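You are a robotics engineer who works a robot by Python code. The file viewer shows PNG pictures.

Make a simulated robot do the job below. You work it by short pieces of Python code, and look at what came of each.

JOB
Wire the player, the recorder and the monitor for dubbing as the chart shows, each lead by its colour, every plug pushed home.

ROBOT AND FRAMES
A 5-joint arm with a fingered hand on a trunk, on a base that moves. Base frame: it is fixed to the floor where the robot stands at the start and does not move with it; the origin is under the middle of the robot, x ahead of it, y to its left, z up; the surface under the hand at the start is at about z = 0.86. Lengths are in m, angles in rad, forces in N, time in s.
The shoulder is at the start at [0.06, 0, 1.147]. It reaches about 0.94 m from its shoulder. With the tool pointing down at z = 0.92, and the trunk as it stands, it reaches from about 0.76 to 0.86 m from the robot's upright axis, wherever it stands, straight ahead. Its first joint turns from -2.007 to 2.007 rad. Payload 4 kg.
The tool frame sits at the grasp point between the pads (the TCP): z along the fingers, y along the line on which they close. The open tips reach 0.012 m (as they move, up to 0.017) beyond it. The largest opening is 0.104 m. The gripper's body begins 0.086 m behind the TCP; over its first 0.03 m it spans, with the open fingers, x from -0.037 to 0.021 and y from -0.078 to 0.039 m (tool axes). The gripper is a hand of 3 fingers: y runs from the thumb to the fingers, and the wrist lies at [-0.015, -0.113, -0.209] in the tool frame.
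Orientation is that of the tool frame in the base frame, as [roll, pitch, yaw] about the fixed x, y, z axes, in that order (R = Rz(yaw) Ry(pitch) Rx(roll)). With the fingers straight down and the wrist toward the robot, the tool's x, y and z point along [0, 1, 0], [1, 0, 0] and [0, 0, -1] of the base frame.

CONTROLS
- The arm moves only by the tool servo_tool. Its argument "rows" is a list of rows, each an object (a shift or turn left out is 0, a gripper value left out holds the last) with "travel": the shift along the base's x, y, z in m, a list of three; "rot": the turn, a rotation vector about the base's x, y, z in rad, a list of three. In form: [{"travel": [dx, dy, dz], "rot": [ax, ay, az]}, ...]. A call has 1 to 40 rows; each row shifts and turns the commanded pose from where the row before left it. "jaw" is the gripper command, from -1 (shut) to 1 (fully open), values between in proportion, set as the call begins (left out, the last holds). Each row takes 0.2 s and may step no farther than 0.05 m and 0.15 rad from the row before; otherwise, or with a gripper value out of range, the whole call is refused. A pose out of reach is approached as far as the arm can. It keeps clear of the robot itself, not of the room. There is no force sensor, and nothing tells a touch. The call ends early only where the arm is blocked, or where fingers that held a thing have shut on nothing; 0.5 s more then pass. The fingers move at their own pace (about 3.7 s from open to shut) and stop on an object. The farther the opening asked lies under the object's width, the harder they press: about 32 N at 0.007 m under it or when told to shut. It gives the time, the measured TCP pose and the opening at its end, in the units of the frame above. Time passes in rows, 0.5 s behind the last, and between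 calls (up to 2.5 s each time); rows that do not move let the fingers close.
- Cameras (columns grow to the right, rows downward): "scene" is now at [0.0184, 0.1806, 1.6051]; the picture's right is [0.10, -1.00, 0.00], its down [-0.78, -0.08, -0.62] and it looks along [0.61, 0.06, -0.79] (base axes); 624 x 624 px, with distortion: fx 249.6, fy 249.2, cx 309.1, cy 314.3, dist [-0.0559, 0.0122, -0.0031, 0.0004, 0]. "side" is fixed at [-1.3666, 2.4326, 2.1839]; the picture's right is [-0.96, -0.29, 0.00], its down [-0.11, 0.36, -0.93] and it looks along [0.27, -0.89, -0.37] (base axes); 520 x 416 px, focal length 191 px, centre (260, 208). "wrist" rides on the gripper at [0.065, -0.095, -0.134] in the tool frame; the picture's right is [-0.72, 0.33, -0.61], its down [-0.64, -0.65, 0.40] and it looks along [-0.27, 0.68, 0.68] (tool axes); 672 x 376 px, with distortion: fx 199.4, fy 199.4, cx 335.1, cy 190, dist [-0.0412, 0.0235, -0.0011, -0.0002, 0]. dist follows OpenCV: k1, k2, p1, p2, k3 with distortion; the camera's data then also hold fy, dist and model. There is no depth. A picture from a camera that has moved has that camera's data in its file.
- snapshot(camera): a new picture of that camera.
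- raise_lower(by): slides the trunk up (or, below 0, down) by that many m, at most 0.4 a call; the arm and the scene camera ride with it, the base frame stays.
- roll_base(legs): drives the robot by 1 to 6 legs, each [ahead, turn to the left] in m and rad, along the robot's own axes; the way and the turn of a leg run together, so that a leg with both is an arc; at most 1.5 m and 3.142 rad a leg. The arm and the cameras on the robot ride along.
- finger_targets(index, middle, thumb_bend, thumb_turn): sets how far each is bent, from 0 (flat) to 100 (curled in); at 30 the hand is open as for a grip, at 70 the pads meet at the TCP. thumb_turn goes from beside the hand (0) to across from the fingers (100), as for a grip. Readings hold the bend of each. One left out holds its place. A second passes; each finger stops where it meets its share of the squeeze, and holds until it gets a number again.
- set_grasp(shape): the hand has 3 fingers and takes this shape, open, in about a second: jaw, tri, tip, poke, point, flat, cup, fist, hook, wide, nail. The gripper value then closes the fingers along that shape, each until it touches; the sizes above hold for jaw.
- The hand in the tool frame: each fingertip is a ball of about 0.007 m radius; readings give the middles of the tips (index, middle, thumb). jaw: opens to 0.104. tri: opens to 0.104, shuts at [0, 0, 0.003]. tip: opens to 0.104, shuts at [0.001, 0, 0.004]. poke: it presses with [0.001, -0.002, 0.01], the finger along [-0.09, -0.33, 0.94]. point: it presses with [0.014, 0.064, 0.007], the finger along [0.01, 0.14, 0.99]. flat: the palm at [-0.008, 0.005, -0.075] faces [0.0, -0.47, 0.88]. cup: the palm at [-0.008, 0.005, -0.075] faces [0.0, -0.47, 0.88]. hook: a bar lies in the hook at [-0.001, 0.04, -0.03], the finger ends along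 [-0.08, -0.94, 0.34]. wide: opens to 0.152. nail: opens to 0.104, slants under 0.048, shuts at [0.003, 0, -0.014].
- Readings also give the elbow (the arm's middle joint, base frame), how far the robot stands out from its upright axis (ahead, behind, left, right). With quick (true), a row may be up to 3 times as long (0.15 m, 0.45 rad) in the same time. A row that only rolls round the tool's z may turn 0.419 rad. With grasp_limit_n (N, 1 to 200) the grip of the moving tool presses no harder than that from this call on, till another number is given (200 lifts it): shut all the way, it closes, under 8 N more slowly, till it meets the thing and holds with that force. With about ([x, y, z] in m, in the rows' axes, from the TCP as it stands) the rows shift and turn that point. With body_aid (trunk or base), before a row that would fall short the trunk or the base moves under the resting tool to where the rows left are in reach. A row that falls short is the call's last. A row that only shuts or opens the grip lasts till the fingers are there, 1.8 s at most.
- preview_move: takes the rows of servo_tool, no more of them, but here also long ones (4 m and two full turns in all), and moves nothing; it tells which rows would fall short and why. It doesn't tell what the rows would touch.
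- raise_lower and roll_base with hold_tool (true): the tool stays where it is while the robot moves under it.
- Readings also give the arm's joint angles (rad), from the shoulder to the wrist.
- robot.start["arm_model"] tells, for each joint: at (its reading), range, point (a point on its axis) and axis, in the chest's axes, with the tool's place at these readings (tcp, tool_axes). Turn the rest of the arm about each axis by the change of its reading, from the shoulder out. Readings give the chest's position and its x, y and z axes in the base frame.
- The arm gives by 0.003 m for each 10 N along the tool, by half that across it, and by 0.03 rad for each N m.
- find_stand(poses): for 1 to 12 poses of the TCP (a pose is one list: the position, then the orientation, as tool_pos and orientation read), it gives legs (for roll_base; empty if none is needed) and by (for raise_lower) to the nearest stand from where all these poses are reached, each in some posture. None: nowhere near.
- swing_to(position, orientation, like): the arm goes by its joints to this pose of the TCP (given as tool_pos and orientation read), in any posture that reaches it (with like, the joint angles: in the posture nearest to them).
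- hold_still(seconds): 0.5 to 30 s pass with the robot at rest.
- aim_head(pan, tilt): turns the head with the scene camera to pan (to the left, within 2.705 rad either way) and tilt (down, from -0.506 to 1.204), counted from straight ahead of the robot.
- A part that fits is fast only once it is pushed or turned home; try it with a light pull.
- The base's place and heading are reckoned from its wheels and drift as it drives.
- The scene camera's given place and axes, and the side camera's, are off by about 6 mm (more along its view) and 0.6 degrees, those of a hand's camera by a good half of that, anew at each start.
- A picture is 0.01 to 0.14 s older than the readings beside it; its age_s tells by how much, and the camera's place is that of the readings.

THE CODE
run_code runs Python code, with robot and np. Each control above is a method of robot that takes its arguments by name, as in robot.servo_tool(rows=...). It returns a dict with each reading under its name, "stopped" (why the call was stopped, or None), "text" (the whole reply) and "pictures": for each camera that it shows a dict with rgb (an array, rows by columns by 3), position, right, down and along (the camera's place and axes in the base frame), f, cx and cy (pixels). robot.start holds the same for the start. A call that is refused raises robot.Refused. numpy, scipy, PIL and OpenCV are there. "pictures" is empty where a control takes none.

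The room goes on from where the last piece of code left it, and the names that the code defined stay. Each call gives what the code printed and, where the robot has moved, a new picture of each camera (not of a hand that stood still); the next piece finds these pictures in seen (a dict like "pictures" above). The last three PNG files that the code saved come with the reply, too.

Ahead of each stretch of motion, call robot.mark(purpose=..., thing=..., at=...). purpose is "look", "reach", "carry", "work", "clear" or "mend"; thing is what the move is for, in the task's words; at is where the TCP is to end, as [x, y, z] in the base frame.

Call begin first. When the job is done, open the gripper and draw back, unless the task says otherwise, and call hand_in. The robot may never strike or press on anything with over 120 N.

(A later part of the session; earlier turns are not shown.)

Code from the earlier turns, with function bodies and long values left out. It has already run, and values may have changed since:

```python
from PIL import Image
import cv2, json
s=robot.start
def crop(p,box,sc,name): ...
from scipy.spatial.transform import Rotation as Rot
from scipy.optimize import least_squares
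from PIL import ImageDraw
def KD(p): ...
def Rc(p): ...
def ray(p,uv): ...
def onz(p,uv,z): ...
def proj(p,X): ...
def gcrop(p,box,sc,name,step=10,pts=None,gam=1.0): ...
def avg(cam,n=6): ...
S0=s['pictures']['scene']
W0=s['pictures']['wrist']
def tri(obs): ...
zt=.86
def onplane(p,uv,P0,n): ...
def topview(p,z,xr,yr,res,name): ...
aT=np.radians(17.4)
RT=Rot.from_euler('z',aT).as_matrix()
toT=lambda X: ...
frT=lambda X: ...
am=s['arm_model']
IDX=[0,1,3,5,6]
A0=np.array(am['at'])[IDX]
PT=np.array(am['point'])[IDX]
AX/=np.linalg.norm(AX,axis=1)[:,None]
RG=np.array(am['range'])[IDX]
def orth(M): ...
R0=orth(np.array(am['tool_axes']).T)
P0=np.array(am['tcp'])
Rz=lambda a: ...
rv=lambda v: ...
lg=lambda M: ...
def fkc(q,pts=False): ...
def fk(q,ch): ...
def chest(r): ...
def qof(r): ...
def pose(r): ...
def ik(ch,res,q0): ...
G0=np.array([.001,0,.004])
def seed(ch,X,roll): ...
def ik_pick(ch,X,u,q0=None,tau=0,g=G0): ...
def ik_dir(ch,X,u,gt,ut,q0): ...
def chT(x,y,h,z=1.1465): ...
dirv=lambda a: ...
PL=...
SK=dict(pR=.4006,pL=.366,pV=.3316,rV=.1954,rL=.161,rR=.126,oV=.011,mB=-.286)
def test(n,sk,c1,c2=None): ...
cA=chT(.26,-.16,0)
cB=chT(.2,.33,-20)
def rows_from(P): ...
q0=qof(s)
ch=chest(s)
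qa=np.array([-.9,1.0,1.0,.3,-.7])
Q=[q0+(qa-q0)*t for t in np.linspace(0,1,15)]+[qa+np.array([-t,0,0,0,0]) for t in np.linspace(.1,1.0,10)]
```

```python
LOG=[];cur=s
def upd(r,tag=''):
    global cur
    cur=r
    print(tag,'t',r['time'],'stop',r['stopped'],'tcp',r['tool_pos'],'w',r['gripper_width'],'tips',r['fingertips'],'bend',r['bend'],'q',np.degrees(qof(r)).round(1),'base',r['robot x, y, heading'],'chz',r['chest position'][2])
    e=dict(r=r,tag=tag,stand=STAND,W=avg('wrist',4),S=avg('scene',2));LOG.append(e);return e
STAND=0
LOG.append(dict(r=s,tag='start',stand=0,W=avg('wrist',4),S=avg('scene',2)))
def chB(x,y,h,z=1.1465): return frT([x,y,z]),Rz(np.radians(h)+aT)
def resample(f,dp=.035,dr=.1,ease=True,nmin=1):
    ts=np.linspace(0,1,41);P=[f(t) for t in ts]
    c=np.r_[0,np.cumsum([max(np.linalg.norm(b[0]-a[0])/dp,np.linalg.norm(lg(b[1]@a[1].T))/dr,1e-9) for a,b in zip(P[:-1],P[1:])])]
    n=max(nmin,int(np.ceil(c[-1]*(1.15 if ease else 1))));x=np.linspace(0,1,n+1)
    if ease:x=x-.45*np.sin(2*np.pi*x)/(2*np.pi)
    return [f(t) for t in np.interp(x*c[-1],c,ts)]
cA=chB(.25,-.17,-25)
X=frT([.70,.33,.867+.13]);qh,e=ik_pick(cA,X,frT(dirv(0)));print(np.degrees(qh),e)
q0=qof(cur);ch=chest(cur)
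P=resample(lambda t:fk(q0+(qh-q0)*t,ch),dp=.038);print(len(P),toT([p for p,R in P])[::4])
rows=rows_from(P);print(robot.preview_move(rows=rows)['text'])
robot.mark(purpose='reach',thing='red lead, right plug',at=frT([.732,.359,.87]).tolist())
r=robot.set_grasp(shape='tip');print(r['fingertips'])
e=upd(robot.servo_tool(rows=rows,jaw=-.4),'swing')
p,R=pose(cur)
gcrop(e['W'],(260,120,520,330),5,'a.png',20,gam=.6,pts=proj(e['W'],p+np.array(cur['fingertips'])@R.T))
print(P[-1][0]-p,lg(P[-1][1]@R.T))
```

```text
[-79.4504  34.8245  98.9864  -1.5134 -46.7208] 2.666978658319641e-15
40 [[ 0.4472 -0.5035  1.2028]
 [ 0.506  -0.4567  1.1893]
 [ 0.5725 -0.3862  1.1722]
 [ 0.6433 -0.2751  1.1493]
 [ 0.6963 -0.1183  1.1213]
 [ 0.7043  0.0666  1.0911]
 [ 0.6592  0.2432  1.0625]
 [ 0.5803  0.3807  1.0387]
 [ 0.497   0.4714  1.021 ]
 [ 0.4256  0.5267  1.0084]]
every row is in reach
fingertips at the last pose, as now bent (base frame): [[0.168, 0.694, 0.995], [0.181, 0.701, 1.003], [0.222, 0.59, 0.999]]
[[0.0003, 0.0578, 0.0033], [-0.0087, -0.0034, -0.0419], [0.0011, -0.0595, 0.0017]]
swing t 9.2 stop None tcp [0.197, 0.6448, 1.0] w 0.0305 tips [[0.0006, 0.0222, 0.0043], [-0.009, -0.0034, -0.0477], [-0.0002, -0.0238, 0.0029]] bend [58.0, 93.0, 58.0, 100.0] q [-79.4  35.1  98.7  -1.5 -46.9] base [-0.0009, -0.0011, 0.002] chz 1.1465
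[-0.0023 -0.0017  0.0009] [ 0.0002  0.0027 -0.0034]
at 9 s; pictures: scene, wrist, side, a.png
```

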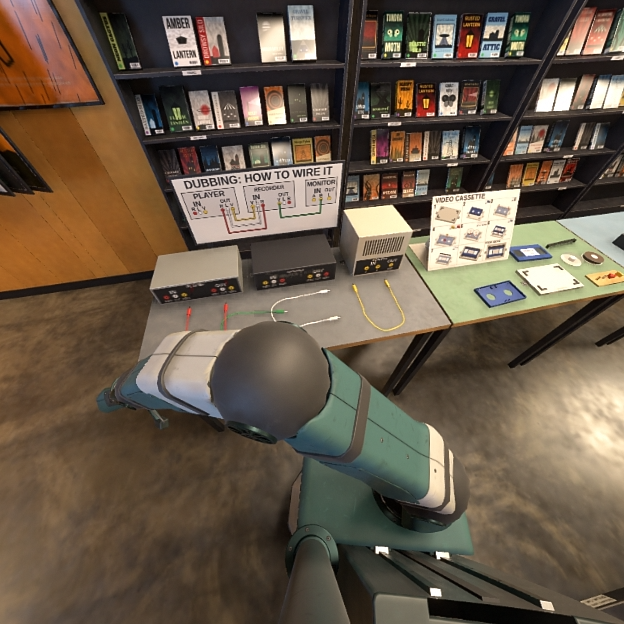

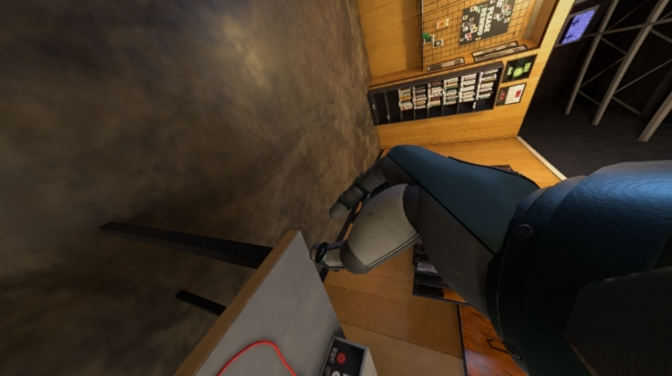

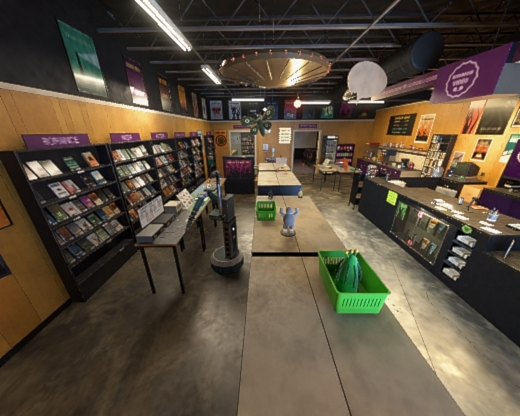

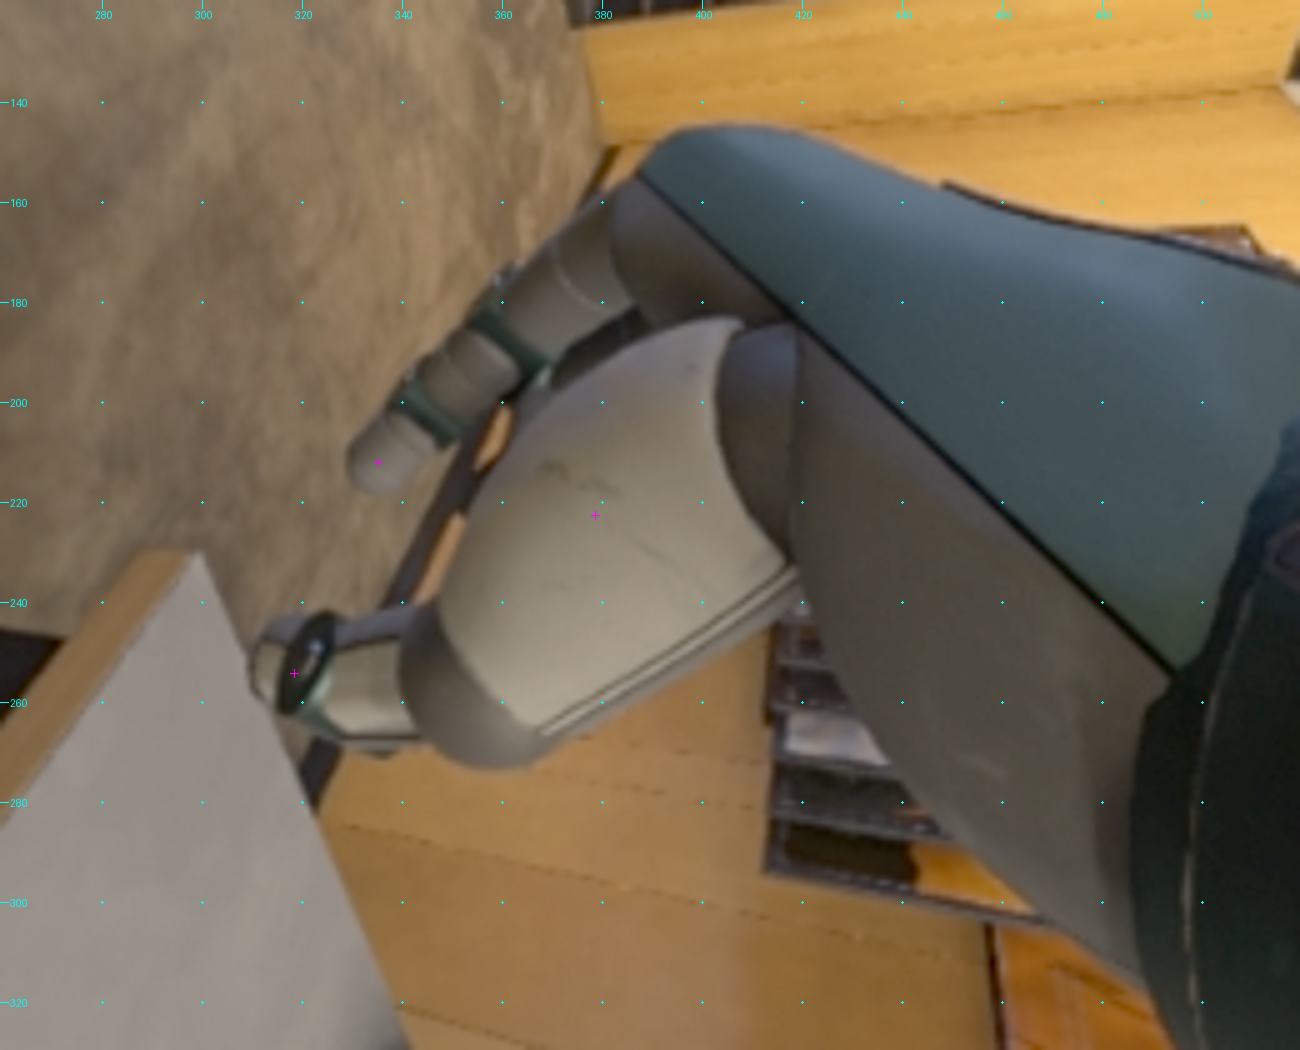

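```python
def arc(b,l,t):
    c=l*np.sinc(t/2/np.pi);return np.array([b[0]+c*np.cos(b[2]+t/2),b[1]+c*np.sin(b[2]+t/2),b[2]+t])
def two_arcs(b,g,l0=.15):
    o=least_squares(lambda x:arc(arc(b,x[0],x[1]),x[0],x[2])-g,[l0,0,0]);x=o.x
    return [[float(x[0]),float(x[1])],[float(x[0]),float(x[2])]]
def baseT(x,y,h): return np.r_[frT([x,y,0])[:2],np.radians(h)+aT]
def show_legs(legs,q=None,n=4):
    b=np.array(cur['robot x, y, heading']);q=qof(cur) if q is None else q
    for l,t in legs:
        for f in np.linspace(0,1,n+1)[1:]:
            c=arc(b,l*f,t*f);p,R=fk(q,(np.r_[c[:2],cur['chest position'][2]],Rz(c[2])));bt=toT(np.r_[c[:2],0])[:2]
            print('base',bt,round(np.degrees(c[2]-aT)),'leg',round(np.linalg.norm(bt-[.508,-.402]),3),round(np.linalg.norm(bt-[.508,.605]),3),'tcp',toT(p))
        b=c
legs=two_arcs(np.array(cur['robot x, y, heading']),baseT(.25,-.17,-25));print(legs);show_legs(legs)
STAND=1
e=upd(robot.roll_base(legs=legs),'rollA')
p,R=pose(cur)
gcrop(e['W'],(150,160,410,376),5,'a.png',10,gam=.8)
```

```text
[[0.15282140175460296, -0.5148139939111886], [0.15282140175460296, 0.38016897075961953]]
base [ 0.0345 -0.0144] -25 leg 0.612 0.78 tcp [0.4812 0.4887 0.9995]
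base [ 0.0681 -0.0326] -32 leg 0.574 0.775 tcp [0.5757 0.4091 0.9995]
base [ 0.0991 -0.0549] -39 leg 0.536 0.776 tcp [0.6592 0.318  0.9995]
base [ 0.1269 -0.0809] -47 leg 0.498 0.785 tcp [0.7303 0.2169 0.9995]
base [ 0.1544 -0.1075] -41 leg 0.46 0.795 tcp [0.7268 0.2463 0.9995]
base [ 0.1842 -0.1313] -36 leg 0.422 0.804 tcp [0.7205 0.2752 0.9995]
base [ 0.2162 -0.1522] -30 leg 0.384 0.812 tcp [0.7114 0.3034 0.9995]
base [ 0.25 -0.17] -25 leg 0.347 0.817 tcp [0.6998 0.3305 0.9995]
rollA t 12.6 stop None tcp [0.5603, 0.5295, 1.001] w 0.0305 tips [[0.0006, 0.0222, 0.0043], [-0.009, -0.0034, -0.0477], [-0.0002, -0.0238, 0.0029]] bend [58.0, 93.0, 58.0, 100.0] q [-79.4  35.1  98.8  -1.5 -46.9] base [0.2877, -0.0821, -0.125] chz 1.1465
at 13 s; pictures: scene, wrist, side, a.png
```

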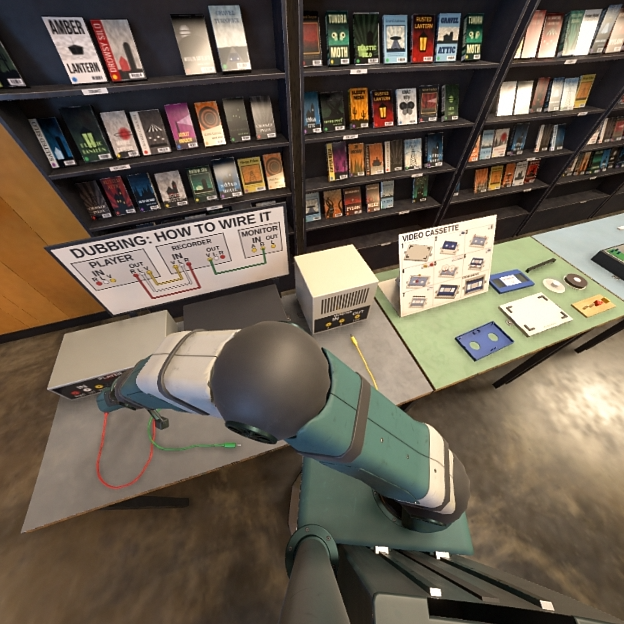

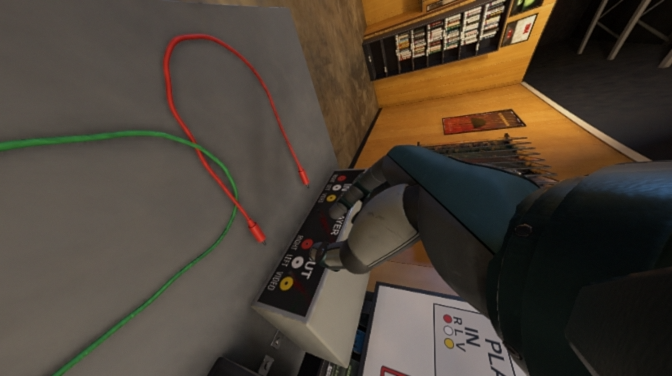

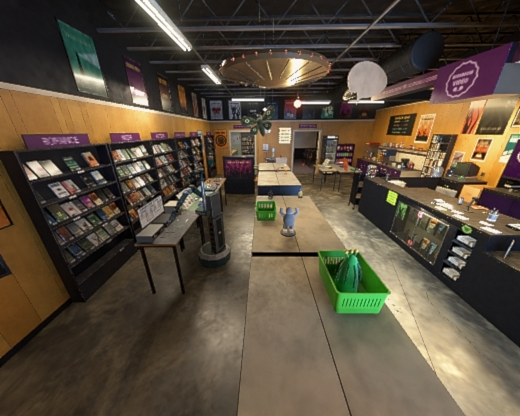

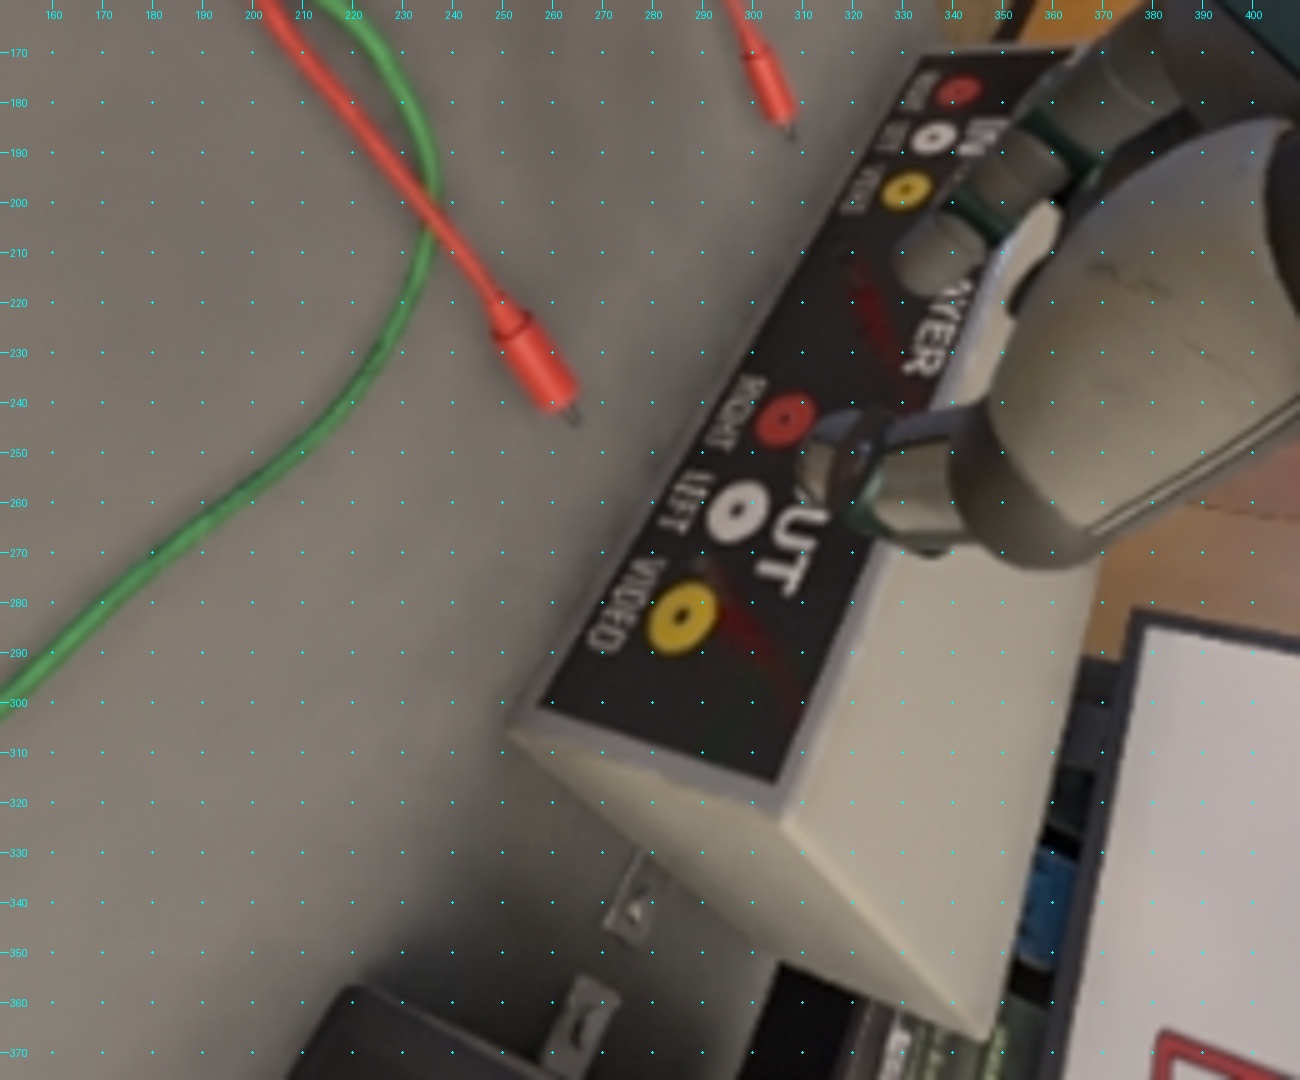

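```python
from scipy.ndimage import gaussian_filter, map_coordinates
TC=[];RCs=[]
for e in LOG:
    p,R=pose(e['r']);TC.append(R.T@(e['W']['position']-p));RCs.append(R.T@Rc(e['W']))
    pf,Rf=fk(qof(e['r']),chest(e['r']));print(TC[-1],lg(RCs[-1]),'fk-meas',pf-p,lg(Rf@R.T),e['r']['chest position'],e['r']['chest axes'][0])
TC0=np.mean(TC,0);RC0=orth(np.mean(RCs,0))
KW,DW=KD(W0);KS,DS=KD(S0)
def mkcam(p,pos,R):
    q=dict(p);q['position']=np.array(pos);q['right'],q['down'],q['along']=R.T;return q
def camT(p): return mkcam(p,toT(p['position']),RT.T@Rc(p))
def rays(p,U):
    K,D=KD(p);x=cv2.undistortPointsIter(U.reshape(-1,1,2).astype(float),K,D,None,None,(3,30,1e-9))[:,0]
    d=np.c_[x,np.ones(len(x))]@Rc(p).T;return d/np.linalg.norm(d,axis=1)[:,None]
def fit_disc(p,uv,Xp=.812,rad=.0105,out=.0135,mask=None):
    C=onplane(p,uv,np.array([Xp,0,0]),np.array([1.,0,0]))
    ring=proj(p,C+out*np.array([[0,np.cos(a),np.sin(a)] for a in np.linspace(0,6.28,16)]))
    H,Wd=p['rgb'].shape[:2]
    u0,v0=np.maximum(np.floor(ring.min(0)).astype(int)-3,0);u1,v1=np.minimum(np.ceil(ring.max(0)).astype(int)+4,[Wd,H])
    ss=3;uu,vv=np.meshgrid((np.arange((u1-u0)*ss)-1)/ss+u0,(np.arange((v1-v0)*ss)-1)/ss+v0)
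    d=rays(p,np.stack([uu,vv],-1));o=p['position'];Q=(o+d*((Xp-o[0])/d[:,0])[:,None])[:,1:].reshape(uu.shape+(2,))
    I=p['rgb'][v0:v1,u0:u1].astype(float)@np.array([.299,.587,.114]);px=np.linalg.norm(C-o)/p['f']
    m=np.linalg.norm(Q[1::3,1::3]-C[1:],axis=-1)<out
    if mask is not None:m&=~mask[v0:v1,u0:u1]
    def res(x):
        r=np.linalg.norm(Q-C[1:]-x[:2]*1e-3,axis=-1)
        a=gaussian_filter(1/(1+np.exp(np.clip((r-x[2]*1e-3)/(px*.12),-50,50))),x[3]*ss)[1::3,1::3]
        h=gaussian_filter(1/(1+np.exp(np.clip((r-.002)/(px*.12),-50,50))),x[3]*ss)[1::3,1::3]
        A=np.c_[a[m],h[m],np.ones(m.sum())];c=np.linalg.lstsq(A,I[m],rcond=None)[0];return np.r_[A@c-I[m],(x[2]-rad*1e3)*5]
    o_=least_squares(res,[0,0,rad*1e3,.7],bounds=([-6,-6,5,.3],[6,6,15,2]),diff_step=None)
    return proj(p,C+np.r_[0,o_.x[:2]*1e-3]),o_.x[2],o_.x[3],np.std(o_.fun)
w=camT(LOG[-1]['W']);print(w['position'])
for uv in [(341,177.7),(336,187),(330.7,197.5),(306.5,243.5),(296.7,261.7),(286,283)]:
    f=fit_disc(w,uv);print(f,onz(w,f[0],.893))
for uv in [(265,243.6),(251,225),(308,187),(300,171)]:print(onz(w,uv,.867))
for uv in [(251,306),(333,168)]:print(onz(w,uv,.86))
gcrop(w,(235,205,285,255),20,'a.png',5)
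gcrop(LOG[-1]['S'],(280,235,450,400),6,'b.png')
gcrop(LOG[-1]['S'],(10,300,260,540),4,'c.png')
```

```text
[ 0.066  -0.0925 -0.1346] [-0.6798  0.8324  2.3464] fk-meas [ 0.0004 -0.0009  0.0003] [ 0.001   0.0014 -0.0022] [-0.0006, 0.0003, 1.1465] [1.0, 0.0, 0.0]
[ 0.0656 -0.0938 -0.1332] [-0.6792  0.8345  2.3484] fk-meas [-0.0014 -0.0004 -0.0007] [-0.0015  0.0004 -0.0017] [-0.0005, 0.0007, 1.1465] [1.0, 0.0, -0.0001]
[ 0.0668 -0.095  -0.1337] [-0.6789  0.8342  2.3478] fk-meas [-0.0014 -0.0005 -0.0021] [-0.0016  0.0007 -0.0018] [0.2838, -0.0846, 1.1465] [0.9921, -0.1253, 0.0003]
[0.5655 0.2415 1.0776]
(array([341.0933, 177.8087]), np.float64(9.589560353028117), np.float64(0.5924726534770489), np.float64(2.0588494801675856)) [0.8186 0.5812 0.893 ]
(array([336.3235, 187.0876]), np.float64(9.703410755234225), np.float64(0.5670789905863666), np.float64(4.125961440764191)) [0.8185 0.5475 0.893 ]
(array([330.8265, 197.5651]), np.float64(9.809284562255641), np.float64(0.6255578764766377), np.float64(3.679050468857891)) [0.8181 0.5128 0.893 ]
(array([306.7376, 243.4778]), np.float64(9.76819495865177), np.float64(0.6693828457962905), np.float64(3.4928012780733257)) [0.8167 0.3967 0.893 ]
(array([297.0898, 261.7221]), np.float64(9.92627703022408), np.float64(0.6158954043976806), np.float64(5.74909048670635)) [0.8162 0.3618 0.893 ]
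(array([286.0338, 282.8786]), np.float64(9.928053391604806), np.float64(0.6463461228030063), np.float64(4.92476878215181)) [0.8159 0.3271 0.893 ]
[0.7628 0.3532 0.867 ]
[0.7234 0.354  0.867 ]
[0.7719 0.4912 0.867 ]
[0.733  0.4893 0.867 ]
[0.8133 0.2853 0.86  ]
[0.8144 0.6172 0.86  ]
at 13 s; pictures: a.png, b.png, c.png
```

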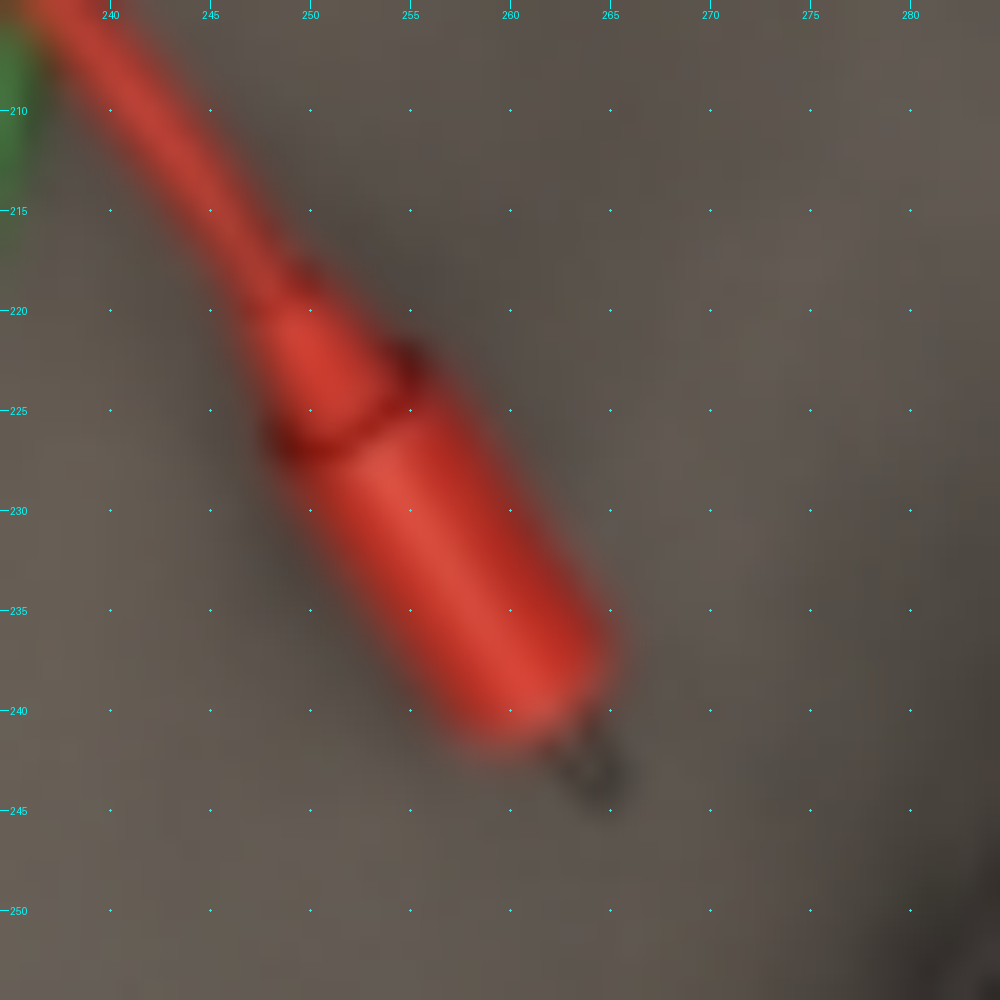

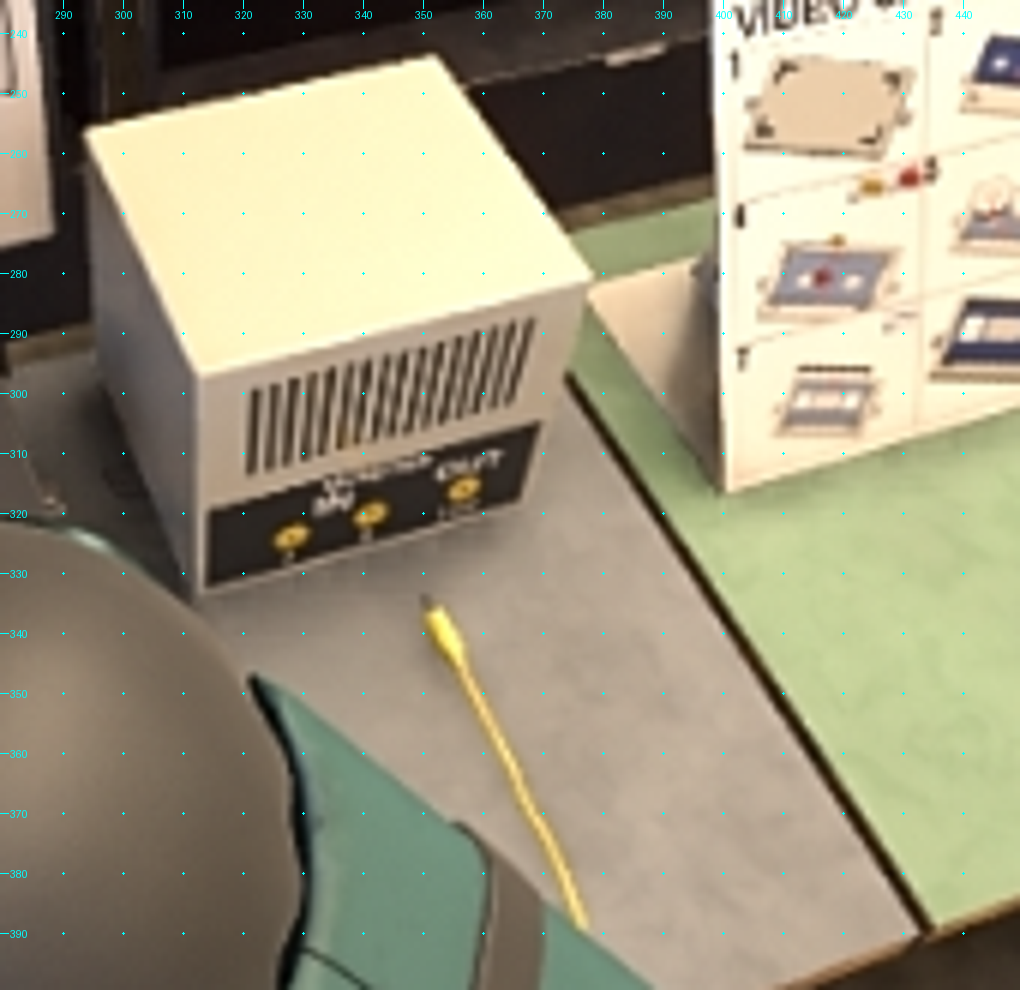

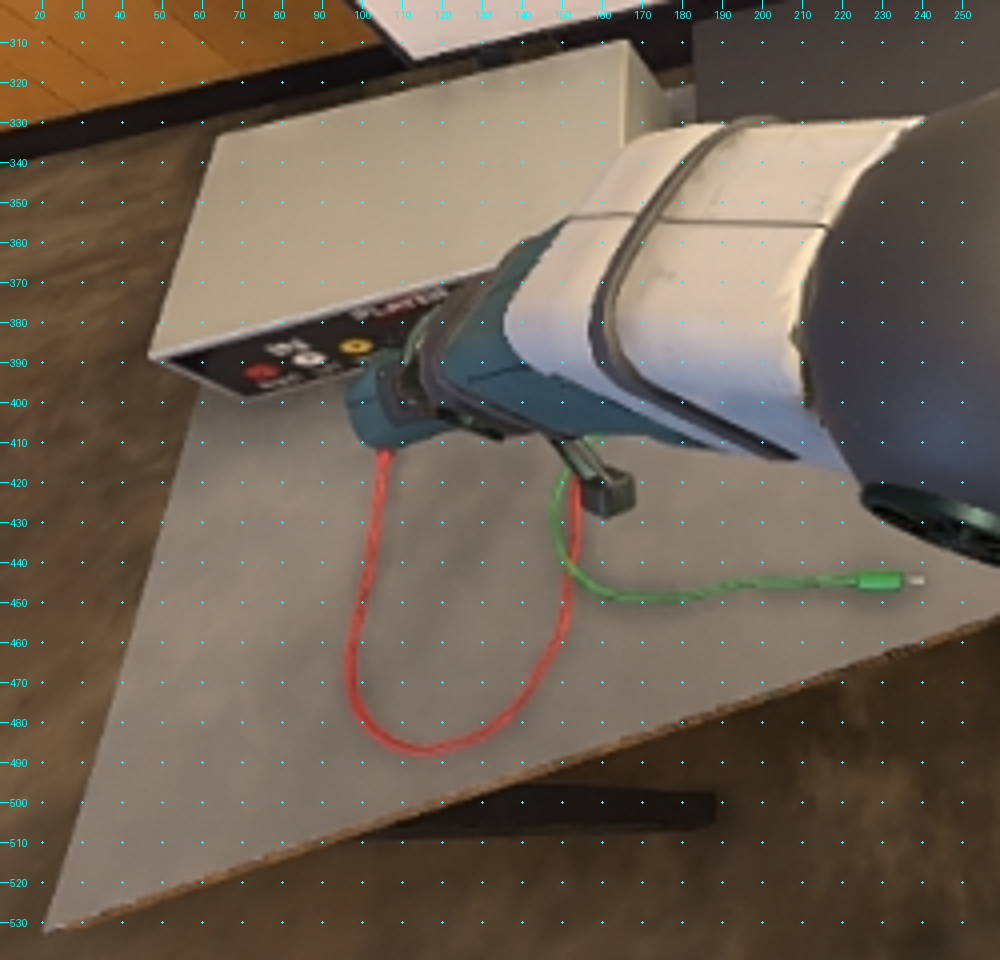

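```python
for e in LOG: print(e['W']['position'],e['W']['along'],e['W']['right'],e['S']['position'],e['S']['along'],e['r']['tool_pos'])
gcrop(w,(160,110,280,250),7,'a.png',10)
gcrop(LOG[0]['W'],(280,165,370,315),7,'b.png',5,gam=.6)
gcrop(LOG[1]['W'],(300,190,360,275),12,'c.png',5,gam=.6)
wt=mkcam(W0,TC0,RC0)
for uv,x in [((335,212),.0006),((346,201),.003),((362,188),.005),((385,170),.009),((318.5,254),0),((333,256),0),((356,256),0),((405,208),0)]:print(uv,onplane(wt,uv,np.array([x,0,0]),np.array([1.,0,0])))
for uv in [(296,300),(319,282),(356,256)]:print(uv,onplane(wt,uv,np.zeros(3),np.array([1.,0,0])))
```

```text
[ 0.5385 -0.2383  1.3366] [ 0.406  -0.6138 -0.677 ] [-0.1378 -0.7734  0.6186] [0.0184 0.1806 1.6051] [ 0.6134  0.0608 -0.7874] [0.5769, -0.3459, 1.2025]
[0.1218 0.5059 1.0768] [ 0.2482  0.8699 -0.4263] [0.1099 0.4119 0.9046] [0.0185 0.1811 1.6051] [ 0.6134  0.0605 -0.7875] [0.197, 0.6448, 1.0]
[0.4674 0.3996 1.0776] [ 0.3551  0.8316 -0.4271] [0.1599 0.3962 0.9042] [0.3252 0.0924 1.6051] [ 0.6164 -0.0169 -0.7873] [0.5603, 0.5295, 1.001]
(335, 212) [0.0006 0.0234 0.0054]
(346, 201) [ 0.003   0.0276 -0.0117]
(362, 188) [ 0.005   0.0302 -0.0336]
(385, 170) [ 0.009   0.0287 -0.0622]
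(318.5, 254) [ 0.     -0.0234  0.0027]
(333, 256) [ 0.     -0.0297 -0.0199]
(356, 256) [ 0.     -0.0349 -0.0453]
(405, 208) [ 0.     -0.0101 -0.0771]
(296, 300) [ 0.     -0.0595  0.006 ]
(319, 282) [ 0.     -0.0483 -0.0149]
(356, 256) [ 0.     -0.0349 -0.0453]
at 13 s; pictures: a.png, b.png, c.png
```

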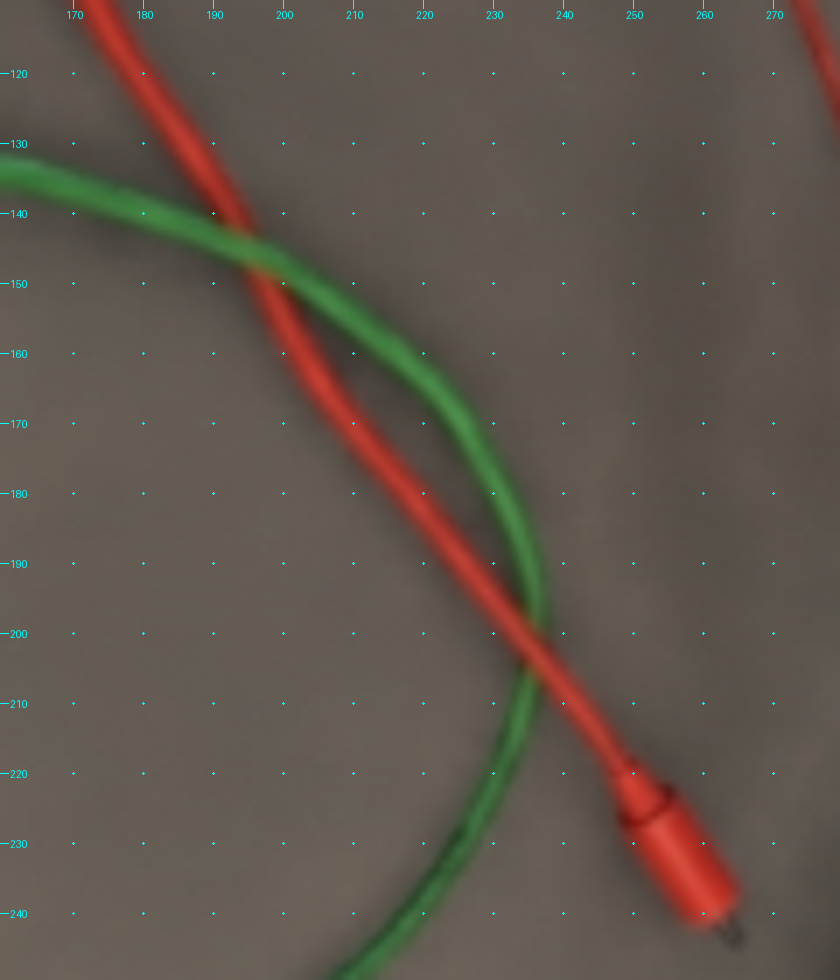

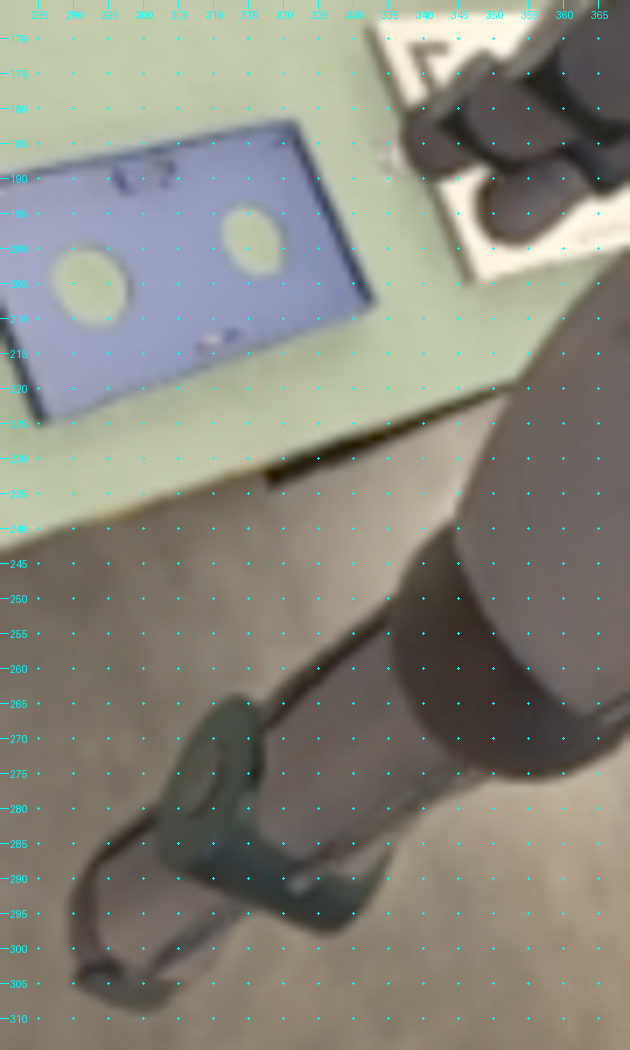

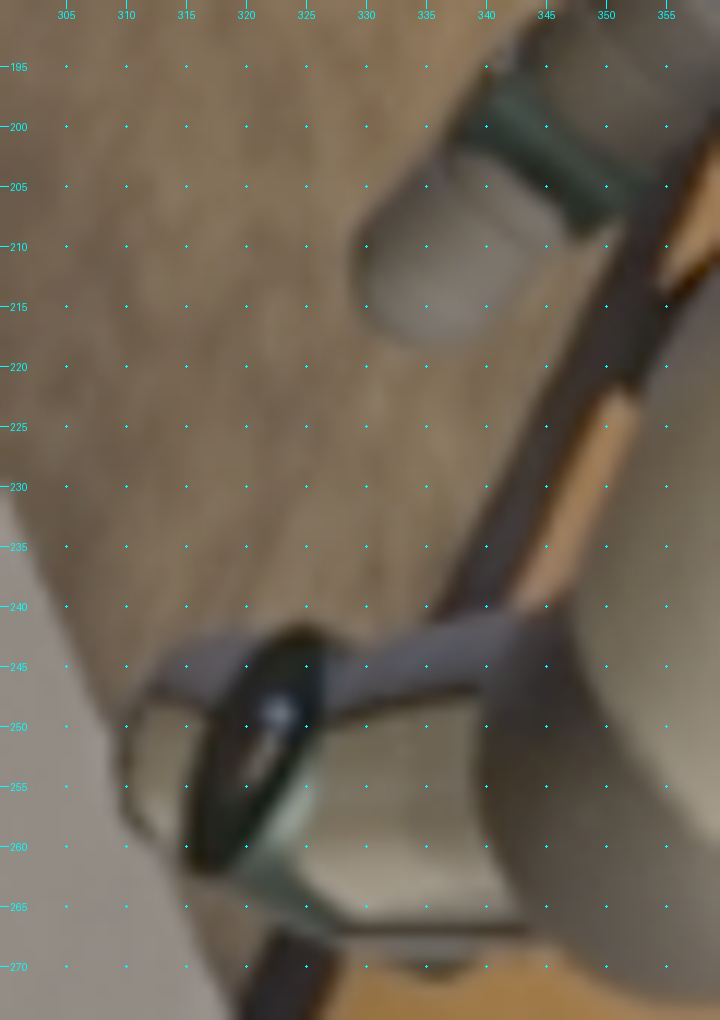

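```python
DIM=dict(rb=.0066,Lb=.027,rr=.004,Lr=.009,rp=.0018,Lp=.011)
def perp(u):
    a=np.cross([0,0,1.],u);a/=np.linalg.norm(a);return a,np.cross(u,a)
def cast(o,d,C,u,dim):
    a,b=perp(u);B=np.array([u,a,b]);O=B@(o-C);D=d@B.T
    best=np.full(len(d),np.inf);part=np.zeros(len(d),int);ang=np.zeros(len(d))
    A=D[:,1]**2+D[:,2]**2;Bq=D[:,1]*O[1]+D[:,2]*O[2]
    for k,(r,s0,s1) in enumerate([(dim['rb'],0,dim['Lb']),(dim['rr'],-dim['Lr'],0),(dim['rp'],dim['Lb'],dim['Lb']+dim['Lp']),(.0025,-dim['Lr']-.02,-dim['Lr'])]):
        disc=Bq**2-A*(O[1]**2+O[2]**2-r*r);ok=disc>0;t=(-Bq-np.sqrt(np.maximum(disc,0)))/A;sx=O[0]+t*D[:,0]
        h=ok&(sx>s0)&(sx<s1)&(t<best);best[h]=t[h];part[h]=k+1;ang[h]=np.arctan2(O[2]+t[h]*D[h,2],O[1]+t[h]*D[h,1])
        for sc in(s0,s1):
            t=(sc-O[0])/D[:,0];h=((O[1]+t*D[:,1])**2+(O[2]+t*D[:,2])**2<r*r)&(t<best)&(t>0);best[h]=t[h];part[h]=3 if k==2 else 5
    return part,ang
class PlugView:
    def __init__(s_,p,C,u,mask=None,pad=3):
        s_.p=p;a,b=perp(u);pts=proj(p,np.array([C+u*t+.009*(a*np.cos(k)+b*np.sin(k)) for t in(-.013,.041) for k in np.linspace(0,6.28,9)]))
        H,Wd=p['rgb'].shape[:2];u0,v0=np.maximum(np.floor(pts.min(0)).astype(int)-5,0);u1,v1=np.minimum(np.ceil(pts.max(0)).astype(int)+6,[Wd,H]);s_.box=(int(u0),int(v0),int(u1),int(v1))
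        uu,vv=np.meshgrid((np.arange((u1-u0)*5)-2)/5+u0,(np.arange((v1-v0)*5)-2)/5+v0);s_.sh=uu.shape;s_.d=rays(p,np.stack([uu,vv],-1));s_.o=p['position']
        s_.I=p['rgb'][v0:v1,u0:u1].astype(float)@np.array([[.299,.587,.114],[-.169,-.331,.5],[.5,-.419,-.081]]).T
        pa=cast(s_.o,s_.d,C,u,DIM)[0].reshape(s_.sh)[2::5,2::5]
        s_.m=cv2.dilate(((pa>0)&(pa!=4)).astype(np.uint8),cv2.getStructuringElement(cv2.MORPH_ELLIPSE,(2*pad+1,)*2))>0
        if mask is not None:s_.m&=~mask[v0:v1,u0:u1]
        s_.uv=np.c_[uu[2::5,2::5][s_.m]-uu.mean(),vv[2::5,2::5][s_.m]-vv.mean()]/20
    def res(s_,C,u,dim=None,img=False):
        pa,an=cast(s_.o,s_.d,C,u,dim or DIM);cy=(pa==1)|(pa==2)|(pa==4)
        F=np.stack([cy]+[cy*f(k*an) for k in(1,2) for f in(np.cos,np.sin)]+[pa==2,pa==4,pa==5,pa==3,pa==0],-1).astype(np.float32)
        F=F.reshape(s_.sh[0]//5,5,s_.sh[1]//5,5,-1).mean((1,3));out=[];M=s_.I.copy()
        for chs,sg,wt_ in(([0],.55,1),([1,2],1.0,.7)):
            G=gaussian_filter(F,(sg,sg,0))[s_.m];A=np.c_[G,G[:,-1:]*s_.uv,G[:,:1]*s_.uv]
            c=np.linalg.solve(A.T@A+np.diag([1e-3,.02,.02,.3,.3,.3,.3,1e-3,1e-3,1e-3,.01,.01,1,1]),A.T@s_.I[s_.m][:,chs]);out.append(wt_*(A@c-s_.I[s_.m][:,chs]).ravel())
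            for i,k in enumerate(chs):M[...,k][s_.m]=(A@c)[:,i]
        return M if img else np.concatenate(out)
def gn(f,x0,h,it=8):
    x=np.array(x0,float);h=np.array(h,float)*np.ones(len(x));r=f(x)
    for k in range(it):
        J=np.array([(f(x+np.eye(len(x))[i]*h[i])-f(x-np.eye(len(x))[i]*h[i]))/2 for i in range(len(x))]).T
        dx=-np.linalg.lstsq(J,r,rcond=None)[0]*h
        c=[(np.sum(f(x+a*dx)**2),a) for a in(2,1,.5,.2)];cb,a=min(c)
        if cb>=r@r:break
        x=x+a*dx;r=f(x)
    return x,np.sqrt(np.diag(np.linalg.pinv(J.T@J)))*h*np.std(r),np.std(r)
def draw_plug(p,C,u,name,box=None,sc=12,gam=.8,extra=None):
    a,b=perp(u);d=DIM
    if box is None:
        c=proj(p,C+u*.013).astype(int);box=(int(c[0]-40),int(c[1]-40),int(c[0]+40),int(c[1]+40))
    gcrop(p,box,sc,name,10,gam=gam,pts=extra);im=Image.open(name);dr=ImageDraw.Draw(im)
    for r,t in[(d['rr'],-d['Lr']),(d['rb'],0),(d['rb'],d['Lb']),(d['rp'],d['Lb']+d['Lp'])]:
        q=(proj(p,np.array([C+u*t+r*(a*np.cos(k)+b*np.sin(k)) for k in np.linspace(0,6.284,40)]))-box[:2]+.5)*sc;dr.line([tuple(x) for x in q],fill=(0,255,255))
    im.save(name)
def fit_table(p,C,az,mask=None,it=2):
    C=np.array(C,float)
    for k in range(it):
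        V=PlugView(p,C,dirv(az),mask,pad=4 if k<it-1 else 3)
        x,sd,rms=gn(lambda x:V.res(C+np.r_[x[:2],0]*1e-3,dirv(az+x[2])),[0,0,0],[.2,.2,.7]);C=C+np.r_[x[:2],0]*1e-3;az+=x[2]
    print('plug',C,round(az,1),sd,round(rms,2));return C,az
C,az=fit_table(w,[.7234,.354,.867],-1)
V=PlugView(w,C,dirv(az));ks=list(DIM)
x,sd,rms=gn(lambda x:V.res(C+np.r_[x[:2],0]*1e-3,dirv(az+x[2]),dict(zip(ks,x[3:]*1e-3))),[0,0,0]+[DIM[k]*1e3 for k in ks],[.2,.2,.7]+[.2]*6);print(x,sd,rms)
def curT():
    # tool pose (T frame) from the wrist camera's steady reading
    W=LOG[-1]['W'];R=Rc(W)@RC0.T;return toT(W['position']-R@TC0),RT.T@R
def chestT(): c=chest(cur);return toT(c[0]),RT.T@c[1]
def qnow():
    p,R=curT();return ik(chestT(),lambda a,B:np.r_[a-p,.3*lg(B@R.T)],qof(cur))[0]
def send(P,tag,**kw):
    rows=rows_from([(frT(p),RT@R) for p,R in P])+kw.pop('extra',[])
    e=upd(robot.servo_tool(rows=rows,**kw),tag);p,R=curT();e['goal']=P[-1]
    print('  n',len(rows),'T',p,'err mm',((p-P[-1][0])*1e3).round(2),'deg',np.degrees(lg(R@P[-1][1].T)).round(2));return e
def path(keys,dp=.025,dr=.08,g=G0,nmin=1):
    # keys: joint vectors; the pinch point runs on a spline, pitch and roll blend
    from scipy.interpolate import PchipInterpolator as PC
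    ch=chestT();Q=[qnow()]+list(keys);Y=[]
    for q in Q:
        p,R=fk(q,ch);Y.append(np.r_[p+R@g,q[1:4].sum(),q[4]])
    Y=np.array(Y);t=np.r_[0,np.cumsum(np.linalg.norm(np.diff(Y,axis=0)*[1,1,1,.1,.1],axis=1)**.7+1e-6)];f=PC(t/t[-1],Y);fq=PC(t/t[-1],np.array(Q))
    def at(tt):
        y=f(tt)
        def rs(q):
            p,R=fk(q,ch);return np.r_[p+R@g-y[:3],.3*(q[1:4].sum()-y[3]),.3*(q[4]-y[4])]
        o=least_squares(rs,fq(tt),method='lm');assert np.linalg.norm(o.fun)<1e-3 and (o.x>RG[:,0]).all() and (o.x<RG[:,1]).all(),(tt,np.degrees(o.x));return fk(o.x,ch)
    return resample(at,dp,dr,nmin=nmin)
C_r2,az_r2=C,az
q1,er=ik_pick(chestT(),C+dirv(az)*.008+[-.004,0,.022],dirv(az),qnow());print(np.degrees(q1),er)
e=send(path([q1]),'r2 pre')
w=camT(e['W']);C2,az2=fit_table(w,C,az);draw_plug(w,C2,az2,'a.png')
```

```text
plug [0.7231 0.3548 0.867 ] -4.0 [0.0559 0.0586 0.0995] 3.77
[ 0.7011  0.4766  0.683   6.0807 27.5657  3.4102 12.4418  2.3276 11.9186] [0.0571 0.0421 0.0675 0.05   0.089  0.0449 0.0914 0.157  0.3088] 2.918446122600227
[-77.6617  51.57    87.8901  -5.2679 -42.8461] 6.664609194541122e-13
r2 pre t 14.4 stop None tcp [0.5873, 0.5567, 0.8917] w 0.0305 tips [[0.0006, 0.0222, 0.0043], [-0.009, -0.0034, -0.0477], [-0.0002, -0.0238, 0.0029]] bend [58.0, 93.0, 58.0, 100.0] q [-77.8  51.9  87.5  -5.2 -42.8] base [0.2877, -0.0821, -0.125] chz 1.1465
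  n 6 T [0.7266 0.3549 0.8919] err mm [ 0.58  0.56 -1.05] deg [-0.05  0.17  0.31]
plug [0.7164 0.3565 0.867 ] -3.2 [0.0724 0.0515 0.1285] 7.48
Traceback (most recent call last):
  File "code10", line 86, in <module>
    w=camT(e['W']);C2,az2=fit_table(w,C,az);draw_plug(w,C2,az2,'a.png')
                                            ~~~~~~~~~^^^^^^^^^^^^^^^^^^
  File "code10", line 44, in draw_plug
    a,b=perp(u);d=DIM
        ~~~~^^^
  File "code10", line 4, in perp
    a=np.cross([0,0,1.],u);a/=np.linalg.norm(a);return a,np.cross(u,a)
ValueError: At least one array has zero dimension
at 14 s; pictures: scene, wrist, side
```

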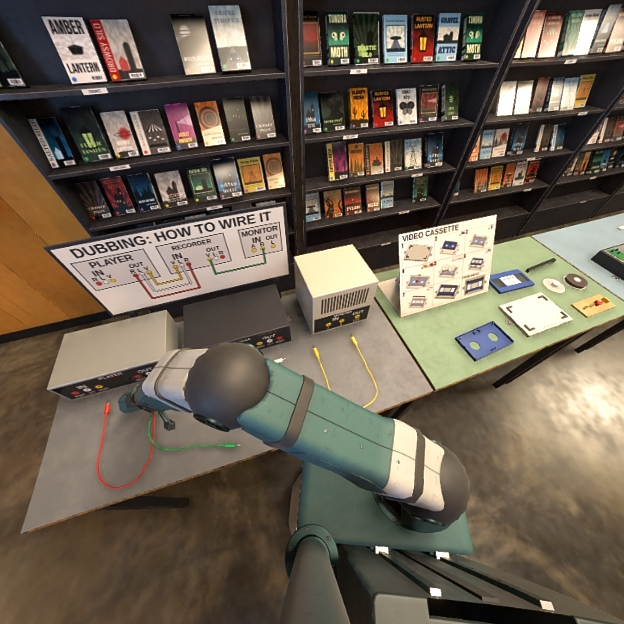

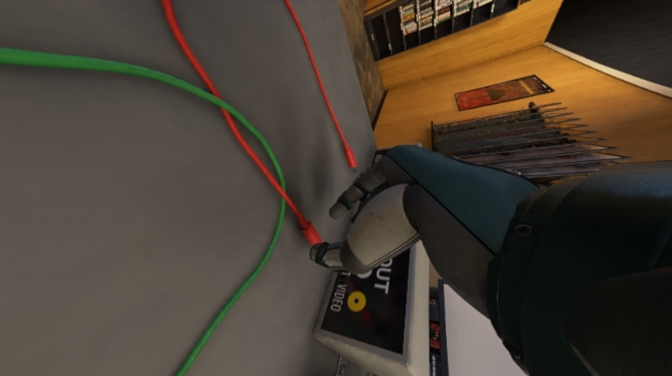

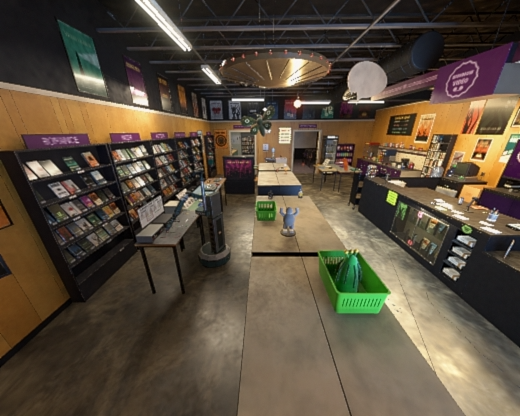

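```python
DIM.update(rb=.006,Lb=.028,rr=.0035,Lr=.012,rp=.002,Lp=.012)
def handmask(r,grow=1.5,index=True):
    m=np.zeros((376,672),np.uint8);ft=np.array(r['fingertips'])
    def cap(a,b,ra,rb):
        for t in np.linspace(0,1,14):
            X=a+(b-a)*t;rr=(ra+(rb-ra)*t)*199.4/((X-TC0)@RC0[:,2])+grow;uv=proj(wt,X);cv2.circle(m,(int(uv[0]*8),int(uv[1]*8)),int(rr*8),1,-1,8,3)
    def knuck(a,b,l1,l2,sg):
        d=b-a;L=np.linalg.norm(d);d/=L;x=(L*L+l1*l1-l2*l2)/2/L;n=np.array([0,-d[2],d[1]]);n*=sg*np.sign(n[1]);return a+d*x+n*np.sqrt(max(l1*l1-x*x,0))
    tb=np.array([0,-.035,-.045]);k=ft[2]+(tb-ft[2])*.42+np.array([0,-.0025,0])
    cap(ft[2],k,.0068,.0075);cap(k,tb,.0095,.009)
    if index:
        ib=np.array([.009,.029,-.062]);k=ft[0]+(ib-ft[0])*.3+np.array([0,.003,0]);cap(ft[0],k,.0066,.0075);cap(k,ib,.0085,.0095)
    cv2.fillPoly(m,[np.array([(336,252),(342,238),(346,222),(358,203),(378,185),(385,152),(400,141),(450,152),(671,150),(671,375),(490,375),(480,312),(440,280),(416,246),(372,273),(355,278),(341,270)])],1)
    return m>0
E1,E2=LOG[2],LOG[3];w1_,w2_=camT(E1['W']),camT(E2['W']);mk=handmask(cur)
C1,a1=fit_table(w1_,np.r_[C[:2],.866],az)
C2,a2=fit_table(w2_,onz(w2_,(307,227.5),.866),az,mk);draw_plug(w2_,C2,dirv(a2),'a.png')
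print(tri([(w1_,proj(w1_,C1)),(w2_,proj(w2_,C2))]))
D1,b1=fit_table(w1_,[.733,.4893,.866],2);D2,b2=fit_table(w2_,onz(w2_,(349.5,153),.866),2)
print(tri([(w1_,proj(w1_,D1)),(w2_,proj(w2_,D2))]))
f2=fit_disc(w2_,(357,301.5));print(f2,tri([(w1_,(286.03,282.88)),(w2_,f2[0])]))
gcrop(w2_,(300,235,450,376),7,'b.png',10,gam=.7)
im=w2_['rgb'].copy();im[mk]=im[mk]//2+np.array([0,0,90],np.uint8);gcrop(im,(280,140,430,290),6,'c.png')
```

```text
plug [0.7244 0.3558 0.866 ] -3.6 [0.0435 0.0418 0.0717] 3.08
plug [0.7278 0.3567 0.866 ] -2.3 [0.1437 0.089  0.2526] 7.71
(array([0.7192, 0.3515, 0.8732]), [[-0.12, 0.36], [0.1, -0.53]])
plug [0.7341 0.4938 0.866 ] -1.9 [0.0806 0.0719 0.156 ] 2.98
plug [0.7301 0.4898 0.866 ] -1.4 [0.0583 0.0781 0.1533] 3.36
(array([0.7374, 0.5003, 0.8607]), [[-0.14, -0.48], [0.21, 0.61]])
(array([356.0753, 300.5644]), np.float64(9.848930871267628), np.float64(0.6890389857379016), np.float64(3.3931211604908778)) (array([0.8099, 0.3257, 0.8974]), [[0.24, -0.42], [-0.21, 0.61]])
at 14 s; pictures: a.png, b.png, c.png
```

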